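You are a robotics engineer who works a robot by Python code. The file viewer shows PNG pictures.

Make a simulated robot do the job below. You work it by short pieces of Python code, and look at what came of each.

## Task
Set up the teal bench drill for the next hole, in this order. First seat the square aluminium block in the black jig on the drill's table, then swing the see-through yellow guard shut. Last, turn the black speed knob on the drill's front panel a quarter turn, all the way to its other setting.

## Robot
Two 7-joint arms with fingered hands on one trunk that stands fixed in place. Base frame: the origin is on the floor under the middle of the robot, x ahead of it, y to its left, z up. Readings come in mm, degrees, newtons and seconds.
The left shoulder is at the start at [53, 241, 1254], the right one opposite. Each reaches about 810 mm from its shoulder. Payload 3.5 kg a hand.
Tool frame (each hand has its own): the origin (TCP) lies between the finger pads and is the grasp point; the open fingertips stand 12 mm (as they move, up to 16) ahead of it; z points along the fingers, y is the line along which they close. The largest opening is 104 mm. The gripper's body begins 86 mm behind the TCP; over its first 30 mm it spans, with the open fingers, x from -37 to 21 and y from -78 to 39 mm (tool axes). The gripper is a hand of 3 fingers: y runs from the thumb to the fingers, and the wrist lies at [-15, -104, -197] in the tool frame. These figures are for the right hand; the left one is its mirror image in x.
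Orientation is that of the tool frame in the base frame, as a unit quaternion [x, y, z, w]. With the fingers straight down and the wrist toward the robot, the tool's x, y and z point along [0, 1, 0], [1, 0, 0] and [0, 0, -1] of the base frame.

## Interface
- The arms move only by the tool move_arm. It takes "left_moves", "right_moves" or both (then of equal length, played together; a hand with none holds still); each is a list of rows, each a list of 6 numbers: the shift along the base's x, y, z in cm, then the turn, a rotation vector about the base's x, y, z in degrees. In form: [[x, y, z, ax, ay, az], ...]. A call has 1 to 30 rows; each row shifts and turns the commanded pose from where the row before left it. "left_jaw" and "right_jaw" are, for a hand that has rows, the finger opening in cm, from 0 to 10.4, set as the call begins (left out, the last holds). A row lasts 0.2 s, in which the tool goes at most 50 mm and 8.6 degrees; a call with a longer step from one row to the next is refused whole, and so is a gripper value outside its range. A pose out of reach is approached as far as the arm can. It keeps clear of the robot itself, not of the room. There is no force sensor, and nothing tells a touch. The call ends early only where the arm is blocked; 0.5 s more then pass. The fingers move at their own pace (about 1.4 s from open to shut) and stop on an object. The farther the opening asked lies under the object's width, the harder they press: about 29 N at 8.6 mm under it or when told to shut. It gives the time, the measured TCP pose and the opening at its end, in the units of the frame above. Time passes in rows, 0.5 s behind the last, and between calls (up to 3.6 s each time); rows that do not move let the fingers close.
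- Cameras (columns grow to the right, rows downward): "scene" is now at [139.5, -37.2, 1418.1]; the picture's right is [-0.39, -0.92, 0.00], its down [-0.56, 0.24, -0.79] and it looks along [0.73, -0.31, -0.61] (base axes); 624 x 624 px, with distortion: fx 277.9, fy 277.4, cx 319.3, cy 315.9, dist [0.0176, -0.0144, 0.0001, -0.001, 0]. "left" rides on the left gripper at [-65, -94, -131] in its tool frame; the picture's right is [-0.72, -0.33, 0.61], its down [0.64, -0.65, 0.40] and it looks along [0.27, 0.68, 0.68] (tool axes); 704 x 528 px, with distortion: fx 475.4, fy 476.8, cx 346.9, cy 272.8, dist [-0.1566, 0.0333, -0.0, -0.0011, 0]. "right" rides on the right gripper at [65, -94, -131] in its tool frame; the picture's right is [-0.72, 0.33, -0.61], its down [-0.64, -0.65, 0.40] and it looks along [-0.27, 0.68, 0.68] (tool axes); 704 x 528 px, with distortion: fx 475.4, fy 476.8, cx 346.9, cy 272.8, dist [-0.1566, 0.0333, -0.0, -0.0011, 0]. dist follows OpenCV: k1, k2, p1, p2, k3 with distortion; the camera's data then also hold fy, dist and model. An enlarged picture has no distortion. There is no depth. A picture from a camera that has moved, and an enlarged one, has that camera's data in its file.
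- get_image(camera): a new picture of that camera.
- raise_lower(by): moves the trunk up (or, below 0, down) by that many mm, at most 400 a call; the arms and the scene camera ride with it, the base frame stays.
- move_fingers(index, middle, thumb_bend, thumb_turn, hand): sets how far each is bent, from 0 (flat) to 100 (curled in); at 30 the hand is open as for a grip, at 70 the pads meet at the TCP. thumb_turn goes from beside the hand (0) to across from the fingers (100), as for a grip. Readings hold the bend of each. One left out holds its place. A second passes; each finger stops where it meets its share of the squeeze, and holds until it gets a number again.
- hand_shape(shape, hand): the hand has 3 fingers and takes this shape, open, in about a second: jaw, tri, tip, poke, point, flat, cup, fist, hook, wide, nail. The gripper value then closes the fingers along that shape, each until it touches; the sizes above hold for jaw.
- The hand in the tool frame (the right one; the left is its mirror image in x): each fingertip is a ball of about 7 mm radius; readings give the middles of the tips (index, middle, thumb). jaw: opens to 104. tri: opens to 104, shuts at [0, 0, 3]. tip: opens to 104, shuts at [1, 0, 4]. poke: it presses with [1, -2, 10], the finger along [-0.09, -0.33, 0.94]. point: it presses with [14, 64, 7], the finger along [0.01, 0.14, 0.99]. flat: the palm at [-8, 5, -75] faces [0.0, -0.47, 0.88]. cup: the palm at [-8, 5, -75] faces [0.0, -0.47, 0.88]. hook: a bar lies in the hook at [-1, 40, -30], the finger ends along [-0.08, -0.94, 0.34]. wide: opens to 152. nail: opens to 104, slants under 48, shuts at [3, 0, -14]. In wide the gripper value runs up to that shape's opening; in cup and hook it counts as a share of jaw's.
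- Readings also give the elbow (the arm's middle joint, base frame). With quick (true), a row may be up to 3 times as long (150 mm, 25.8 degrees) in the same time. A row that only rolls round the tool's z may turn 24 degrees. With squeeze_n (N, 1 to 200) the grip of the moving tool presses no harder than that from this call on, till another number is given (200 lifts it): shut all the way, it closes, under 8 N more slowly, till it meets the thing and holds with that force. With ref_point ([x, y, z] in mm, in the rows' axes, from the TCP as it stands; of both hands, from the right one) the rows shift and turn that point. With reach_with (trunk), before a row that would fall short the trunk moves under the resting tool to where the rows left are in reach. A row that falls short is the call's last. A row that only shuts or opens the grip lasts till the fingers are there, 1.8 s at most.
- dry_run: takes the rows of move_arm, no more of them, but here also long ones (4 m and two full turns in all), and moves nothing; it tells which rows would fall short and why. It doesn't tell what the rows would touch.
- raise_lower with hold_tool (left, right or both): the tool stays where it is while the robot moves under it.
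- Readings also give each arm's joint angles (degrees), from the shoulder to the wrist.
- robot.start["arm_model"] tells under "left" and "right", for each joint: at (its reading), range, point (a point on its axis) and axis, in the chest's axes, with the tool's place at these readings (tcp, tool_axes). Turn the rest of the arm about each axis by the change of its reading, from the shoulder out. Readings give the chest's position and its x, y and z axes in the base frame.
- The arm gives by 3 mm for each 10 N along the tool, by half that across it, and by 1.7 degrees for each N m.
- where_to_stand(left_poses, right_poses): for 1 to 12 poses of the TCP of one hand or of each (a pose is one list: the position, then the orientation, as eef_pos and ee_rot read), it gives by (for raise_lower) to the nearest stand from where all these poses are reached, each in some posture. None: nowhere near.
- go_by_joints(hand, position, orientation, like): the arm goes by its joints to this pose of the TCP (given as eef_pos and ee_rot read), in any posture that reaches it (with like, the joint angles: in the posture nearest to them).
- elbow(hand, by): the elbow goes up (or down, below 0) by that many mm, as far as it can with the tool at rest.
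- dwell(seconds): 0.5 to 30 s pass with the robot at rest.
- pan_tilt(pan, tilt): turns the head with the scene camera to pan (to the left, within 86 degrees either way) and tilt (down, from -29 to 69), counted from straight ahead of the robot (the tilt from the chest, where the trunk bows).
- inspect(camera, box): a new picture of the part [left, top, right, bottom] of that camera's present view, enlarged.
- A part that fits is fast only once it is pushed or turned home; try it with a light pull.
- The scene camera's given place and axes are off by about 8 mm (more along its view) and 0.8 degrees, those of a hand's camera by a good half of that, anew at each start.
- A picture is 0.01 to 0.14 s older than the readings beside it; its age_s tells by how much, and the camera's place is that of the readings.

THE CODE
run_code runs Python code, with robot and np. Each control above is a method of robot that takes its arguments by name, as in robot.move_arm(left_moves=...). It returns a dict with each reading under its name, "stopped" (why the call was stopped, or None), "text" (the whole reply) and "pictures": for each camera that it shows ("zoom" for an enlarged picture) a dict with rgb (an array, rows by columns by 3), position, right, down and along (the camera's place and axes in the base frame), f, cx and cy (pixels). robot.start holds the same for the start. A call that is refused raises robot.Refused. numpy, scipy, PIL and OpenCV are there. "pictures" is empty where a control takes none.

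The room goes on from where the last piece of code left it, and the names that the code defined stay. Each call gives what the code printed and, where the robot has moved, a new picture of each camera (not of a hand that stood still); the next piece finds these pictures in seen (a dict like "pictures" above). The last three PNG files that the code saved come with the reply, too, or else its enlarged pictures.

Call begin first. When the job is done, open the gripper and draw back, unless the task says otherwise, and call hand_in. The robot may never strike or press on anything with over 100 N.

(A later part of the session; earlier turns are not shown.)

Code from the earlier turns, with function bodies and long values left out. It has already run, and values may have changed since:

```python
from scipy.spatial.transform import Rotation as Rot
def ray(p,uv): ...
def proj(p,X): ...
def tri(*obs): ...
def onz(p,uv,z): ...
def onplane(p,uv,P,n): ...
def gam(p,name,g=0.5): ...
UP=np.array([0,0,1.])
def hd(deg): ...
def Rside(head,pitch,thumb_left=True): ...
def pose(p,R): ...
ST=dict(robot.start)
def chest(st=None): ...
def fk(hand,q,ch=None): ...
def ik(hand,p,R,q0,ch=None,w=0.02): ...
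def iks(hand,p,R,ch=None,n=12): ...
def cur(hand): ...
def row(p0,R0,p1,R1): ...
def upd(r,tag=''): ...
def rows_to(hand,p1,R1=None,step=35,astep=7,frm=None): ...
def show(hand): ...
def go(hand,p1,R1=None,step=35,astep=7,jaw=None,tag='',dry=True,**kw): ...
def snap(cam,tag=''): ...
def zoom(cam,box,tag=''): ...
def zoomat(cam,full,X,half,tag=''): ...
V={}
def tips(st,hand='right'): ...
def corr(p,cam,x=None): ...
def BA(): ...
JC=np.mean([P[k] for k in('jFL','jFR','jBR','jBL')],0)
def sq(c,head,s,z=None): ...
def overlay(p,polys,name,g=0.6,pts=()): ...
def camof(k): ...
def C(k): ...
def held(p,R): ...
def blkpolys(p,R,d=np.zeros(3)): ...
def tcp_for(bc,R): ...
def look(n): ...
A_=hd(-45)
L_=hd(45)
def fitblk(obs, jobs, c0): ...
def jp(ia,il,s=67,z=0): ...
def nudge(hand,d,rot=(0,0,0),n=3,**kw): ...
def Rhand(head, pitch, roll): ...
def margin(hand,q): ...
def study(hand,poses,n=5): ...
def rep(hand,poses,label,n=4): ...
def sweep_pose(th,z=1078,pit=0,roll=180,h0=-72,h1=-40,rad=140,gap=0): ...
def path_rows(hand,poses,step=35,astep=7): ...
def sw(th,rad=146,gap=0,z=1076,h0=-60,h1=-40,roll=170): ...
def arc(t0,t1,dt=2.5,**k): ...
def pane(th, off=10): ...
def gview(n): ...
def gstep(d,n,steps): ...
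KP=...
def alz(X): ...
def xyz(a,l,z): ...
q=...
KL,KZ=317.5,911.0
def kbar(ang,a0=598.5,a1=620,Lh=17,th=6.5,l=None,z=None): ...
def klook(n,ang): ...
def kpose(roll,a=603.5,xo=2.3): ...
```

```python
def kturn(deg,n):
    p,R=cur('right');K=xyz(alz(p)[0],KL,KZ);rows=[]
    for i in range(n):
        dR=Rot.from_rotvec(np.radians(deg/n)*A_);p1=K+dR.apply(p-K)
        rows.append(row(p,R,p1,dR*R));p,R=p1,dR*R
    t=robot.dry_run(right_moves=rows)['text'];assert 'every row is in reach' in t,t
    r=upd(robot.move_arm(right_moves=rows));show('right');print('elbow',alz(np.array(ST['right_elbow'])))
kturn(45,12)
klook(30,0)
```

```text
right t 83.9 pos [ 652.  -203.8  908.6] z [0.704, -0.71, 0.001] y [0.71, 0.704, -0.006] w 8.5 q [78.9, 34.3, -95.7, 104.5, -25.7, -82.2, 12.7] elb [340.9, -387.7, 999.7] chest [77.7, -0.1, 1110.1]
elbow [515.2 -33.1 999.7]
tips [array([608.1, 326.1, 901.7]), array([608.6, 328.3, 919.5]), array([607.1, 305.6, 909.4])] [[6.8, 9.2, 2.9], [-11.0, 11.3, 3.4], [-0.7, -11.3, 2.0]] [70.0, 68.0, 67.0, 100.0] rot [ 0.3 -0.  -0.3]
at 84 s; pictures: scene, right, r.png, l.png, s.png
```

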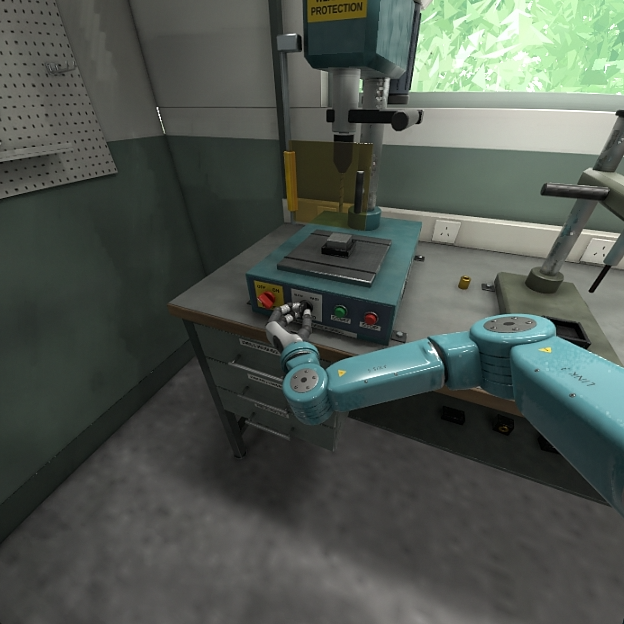

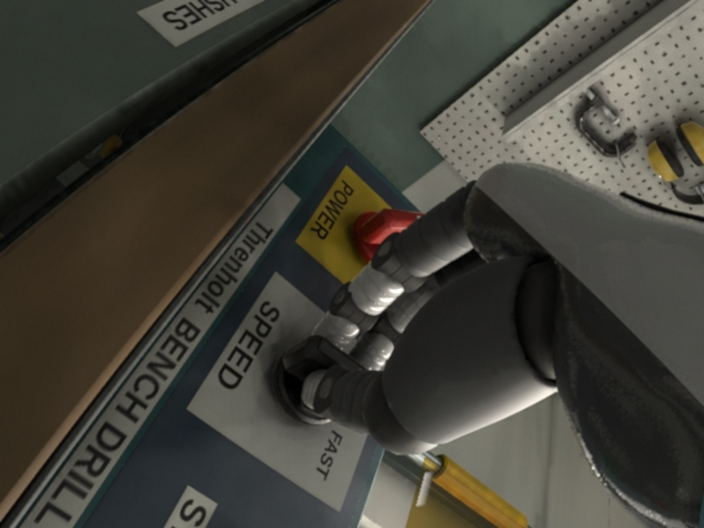

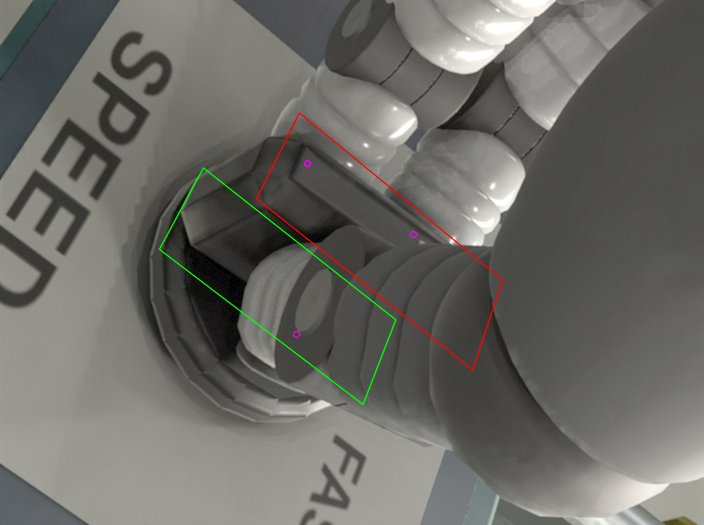

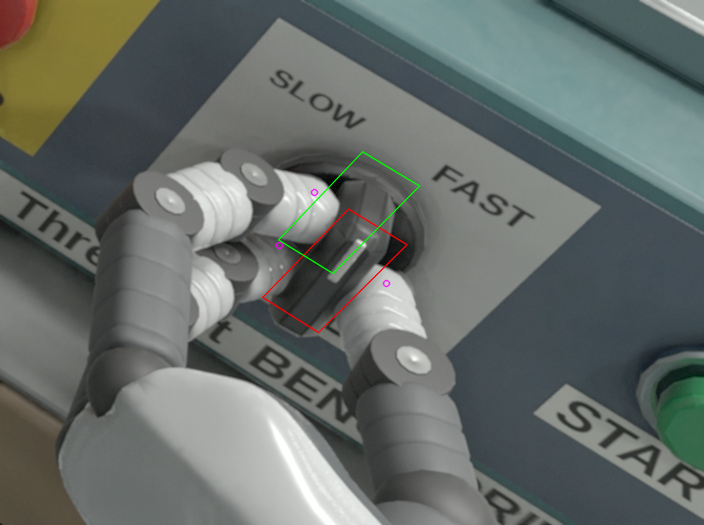

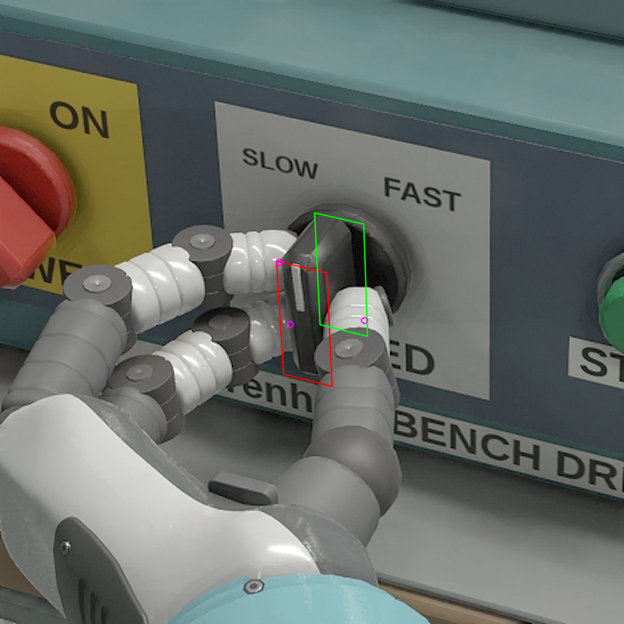

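```python
kturn(49,14)
klook(31,45)
```

```text
right t 87.0 pos [ 653.4 -201.6  908.9] z [0.705, -0.709, 0.001] y [0.469, 0.467, 0.75] w 7.0 q [66.5, 25.6, -90.9, 86.0, -59.5, -93.0, 60.3] elb [327.6, -347.9, 941.0] chest [77.9, -0.1, 1110.6]
elbow [477.7 -14.4 941. ]
tips [array([607.4, 329.3, 912.5]), array([608.2, 318.8, 923.3]), array([608. , 311.9, 900.3])] [[5.0, 9.2, 2.8], [-10.0, 10.4, 3.6], [0.0, -11.5, 3.4]] [70.0, 68.0, 67.0, 100.0] rot [ 0.2 -0.1 48.6]
at 87 s; pictures: scene, right, r.png, l.png, s.png
```

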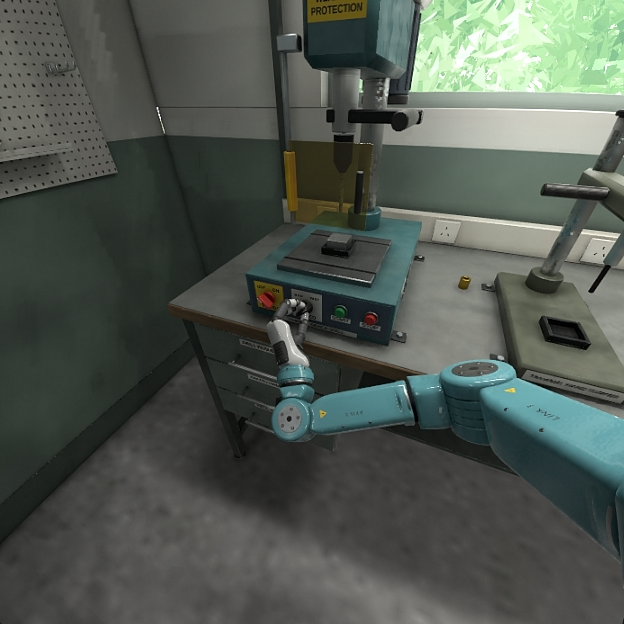

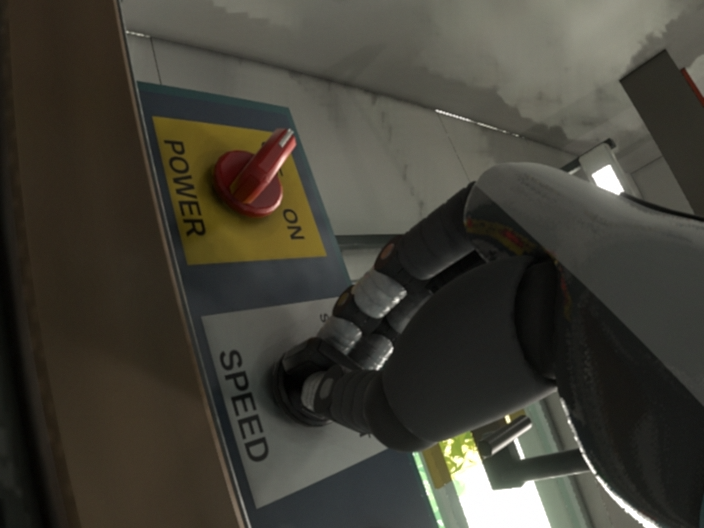

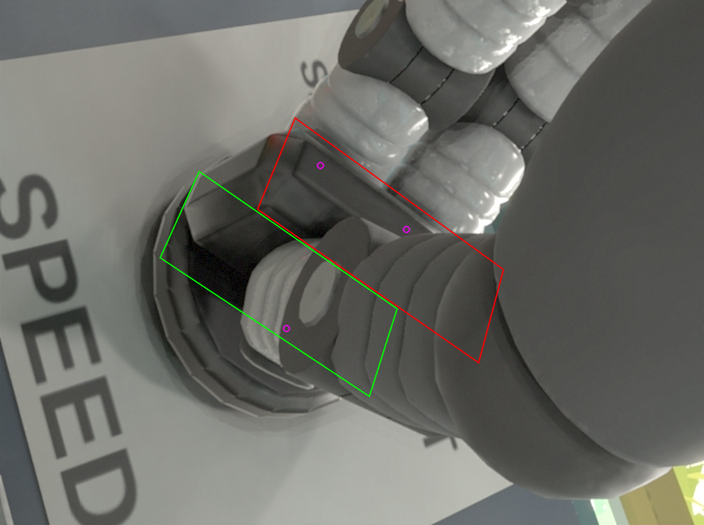

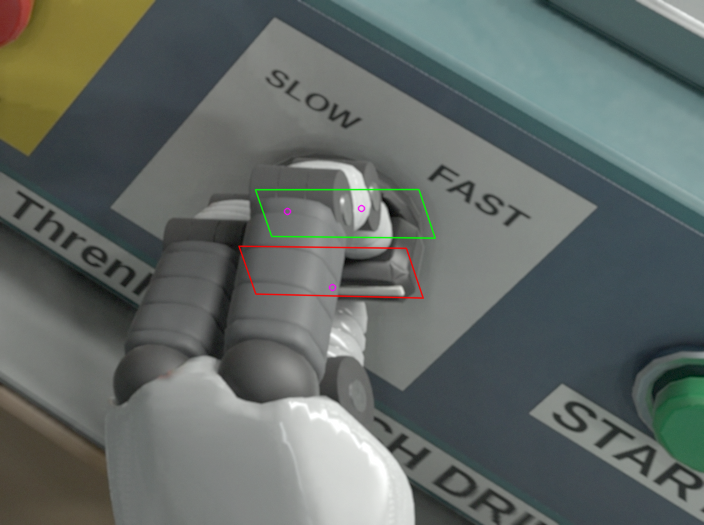

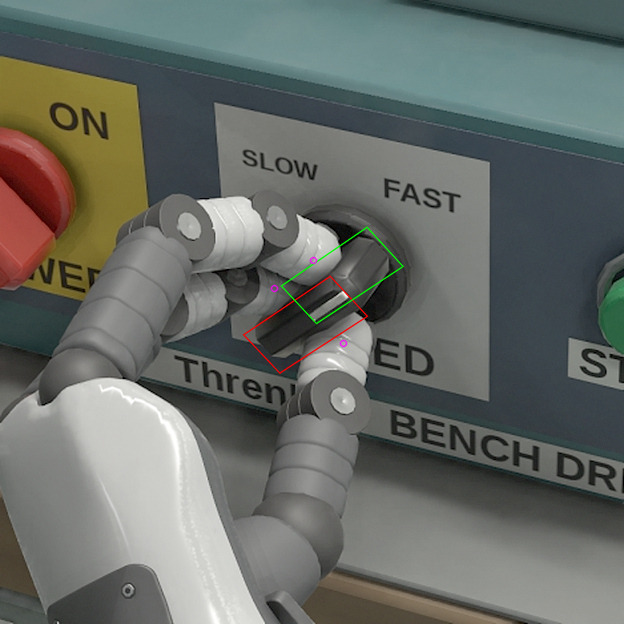

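```python
upd(robot.move_arm(right_moves=[[0]*6]*3,right_jaw=4.2));show('right')
p,R=cur('right')
go('right',p-50*A_,R,step=12)
go('right',xyz(540,270,1000),Rhand(-45,0,190),step=25)
go('right',xyz(520,190,1020),Rhand(-30,10,180),step=25,jaw=8)
upd(robot.dwell(seconds=2))
V['s32']=snap('scene');V['l32']=snap('left')
V['s32k']=zoomat('scene',C('s32'),xyz(605,KL+10,KZ),55);V['l32k']=zoomat('left',C('l32'),xyz(605,KL,KZ),55)
V['s32g']=zoomat('scene',C('s32'),[750,-310,1090],85)
overlay(C('s32k'),kbar(45)[:1],'a.png',0.6);overlay(C('l32k'),kbar(45)[:1],'b.png',0.6);overlay(C('s32g'),[pane(225),sq(JC,45,48,z=1008.6)],'c.png',0.7)
```

```text
right t 89.0 pos [ 653.3 -200.6  910.8] z [0.705, -0.709, 0.001] y [0.469, 0.467, 0.75] w 40.9 q [66.6, 25.5, -90.8, 85.9, -59.5, -93.1, 60.3] elb [327.6, -347.9, 941.0] chest [77.2, -0.1, 1111.4]
right t 90.4 pos [ 616.  -164.2  910.8] z [0.706, -0.708, 0.001] y [0.467, 0.466, 0.751] w 40.9 q [65.0, 22.4, -92.8, 90.8, -61.4, -99.3, 54.6] elb [327.1, -328.6, 929.9] chest [77.2, -0.1, 1111.6]
right t 92.2 pos [ 573.8 -191.8  999.5] z [0.71, -0.704, 0.004] y [0.692, 0.699, 0.178] w 40.9 q [78.3, 38.6, -88.8, 128.0, -29.8, -97.2, 6.7] elb [328.0, -405.6, 1002.3] chest [77.3, -0.1, 1111.4]
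right hand would fall short: row 3, 4 (row 3: joint 4 at its end (1 is at the shoulder); short by 17.0 mm and 4.0 degrees; the last pose is in reach with the trunk moved by 100.0 mm; with reach_with the robot looks for a place from which the rows are in reach)
right fingertips at the last pose, as now bent (base frame): [[519.0, -212.0, 1014.0], [522.0, -212.0, 1029.0], [491.0, -260.0, 1020.0]]
Traceback (most recent call last):
  File "code45", line 6, in <module>
    go('right',xyz(520,190,1020),Rhand(-30,10,180),step=25,jaw=8)
    ~~^^^^^^^^^^^^^^^^^^^^^^^^^^^^^^^^^^^^^^^^^^^^^^^^^^^^^^^^^^^
  File "code7", line 26, in go
    if 'every row is in reach' not in t: print(t);raise RuntimeError('dry')
                                                  ^^^^^^^^^^^^^^^^^^^^^^^^^
RuntimeError: dry
at 92 s; pictures: scene, right
```

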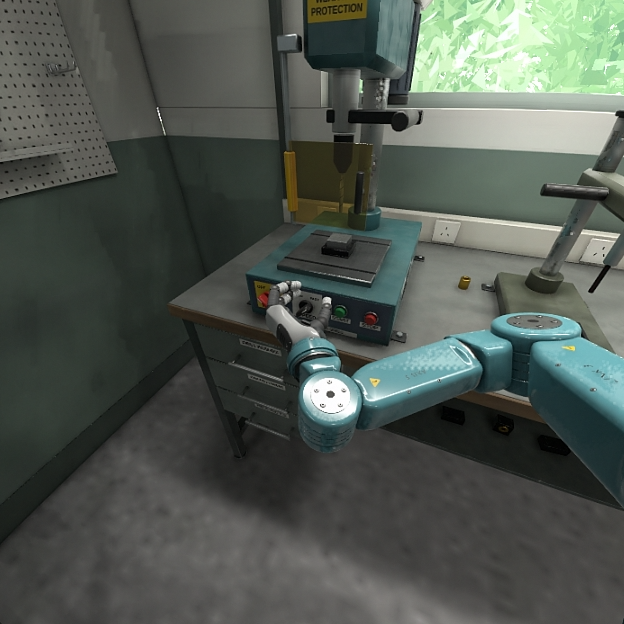

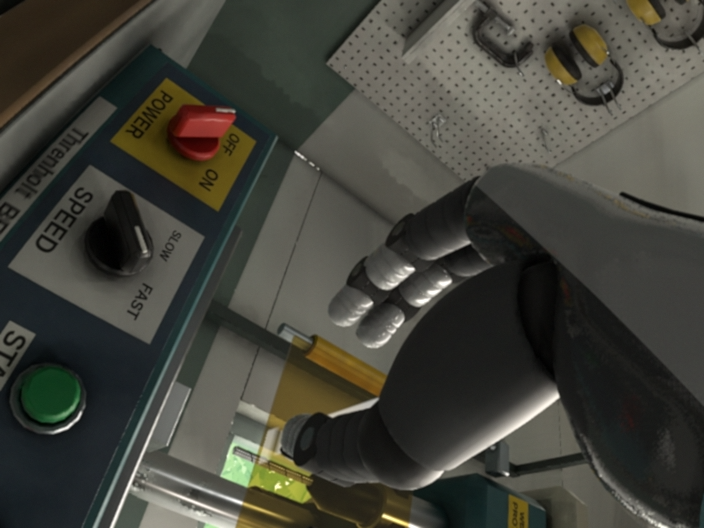

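```python
go('right',xyz(490,420,1000),Rhand(-40,0,185),step=25,jaw=10)
upd(robot.dwell(seconds=2))
V['s32']=snap('scene');V['l32']=snap('left');V['r32']=snap('right')
V['s32k']=zoomat('scene',C('s32'),xyz(605,KL,KZ),65);V['r32k']=zoomat('right',C('r32'),xyz(605,KL,KZ),90)
V['s32g']=zoomat('scene',C('s32'),[750,-310,1090],85)
overlay(C('s32k'),kbar(45)[:1],'a.png',0.6);overlay(C('r32k'),kbar(45)[:1],'b.png',0.6);overlay(C('s32g'),[pane(225),sq(JC,45,48,z=1008.6)],'c.png',0.7)
```

```text
right t 94.0 pos [ 644.8  -49.6 1000.6] z [0.759, -0.651, -0.003] y [0.648, 0.756, 0.092] w 101.2 q [83.5, 12.6, -87.7, 99.6, -21.6, -90.1, 3.1] elb [381.3, -279.5, 1010.0] chest [77.9, -0.5, 1110.5]
at 96 s; pictures: scene, right, a.png, b.png, c.png
```

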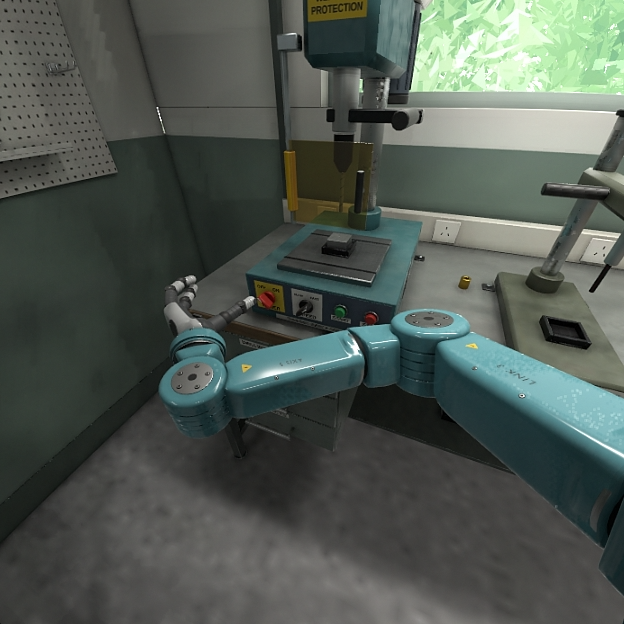

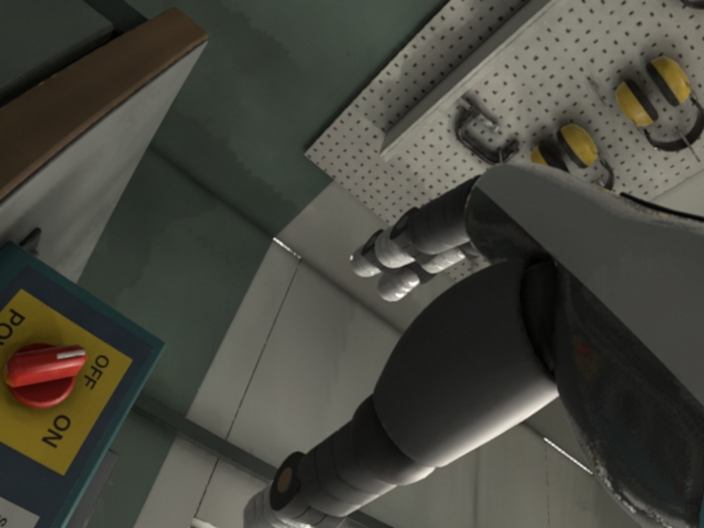

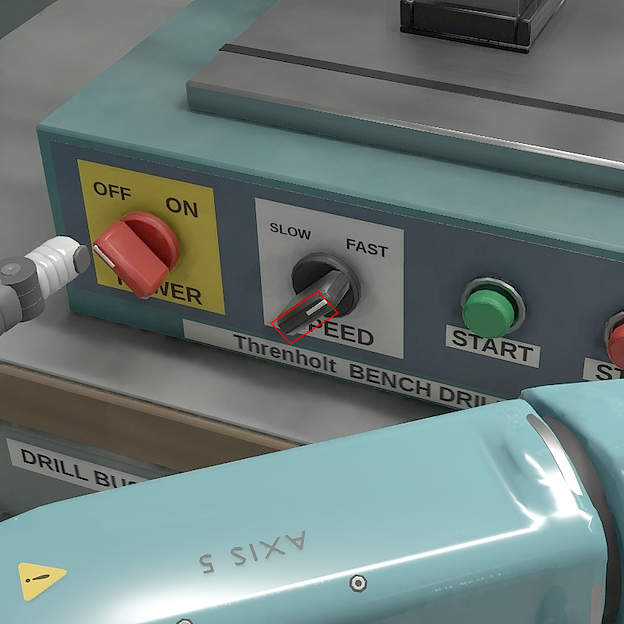

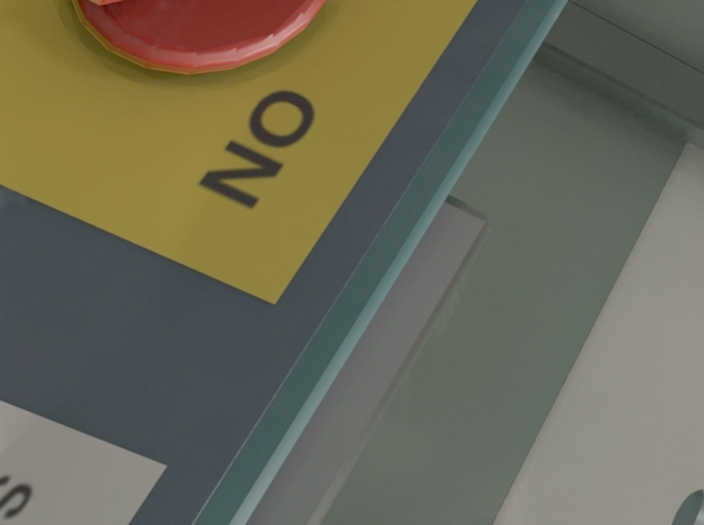

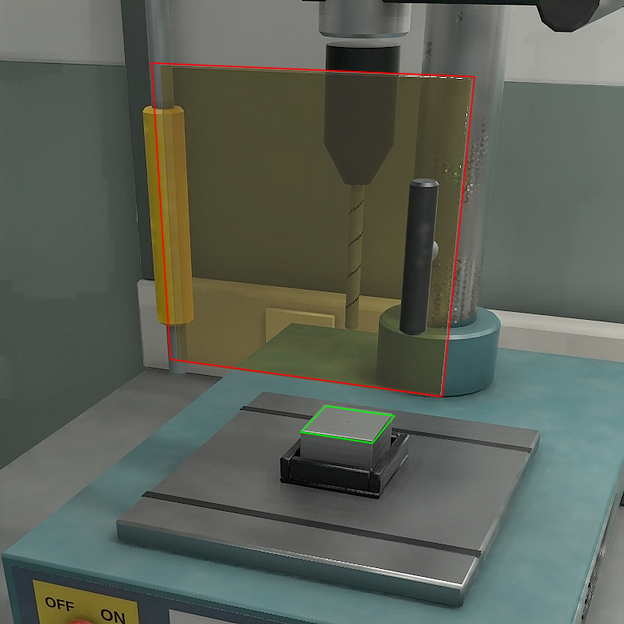

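Request:
hand_in()

```text
Handed in.
```

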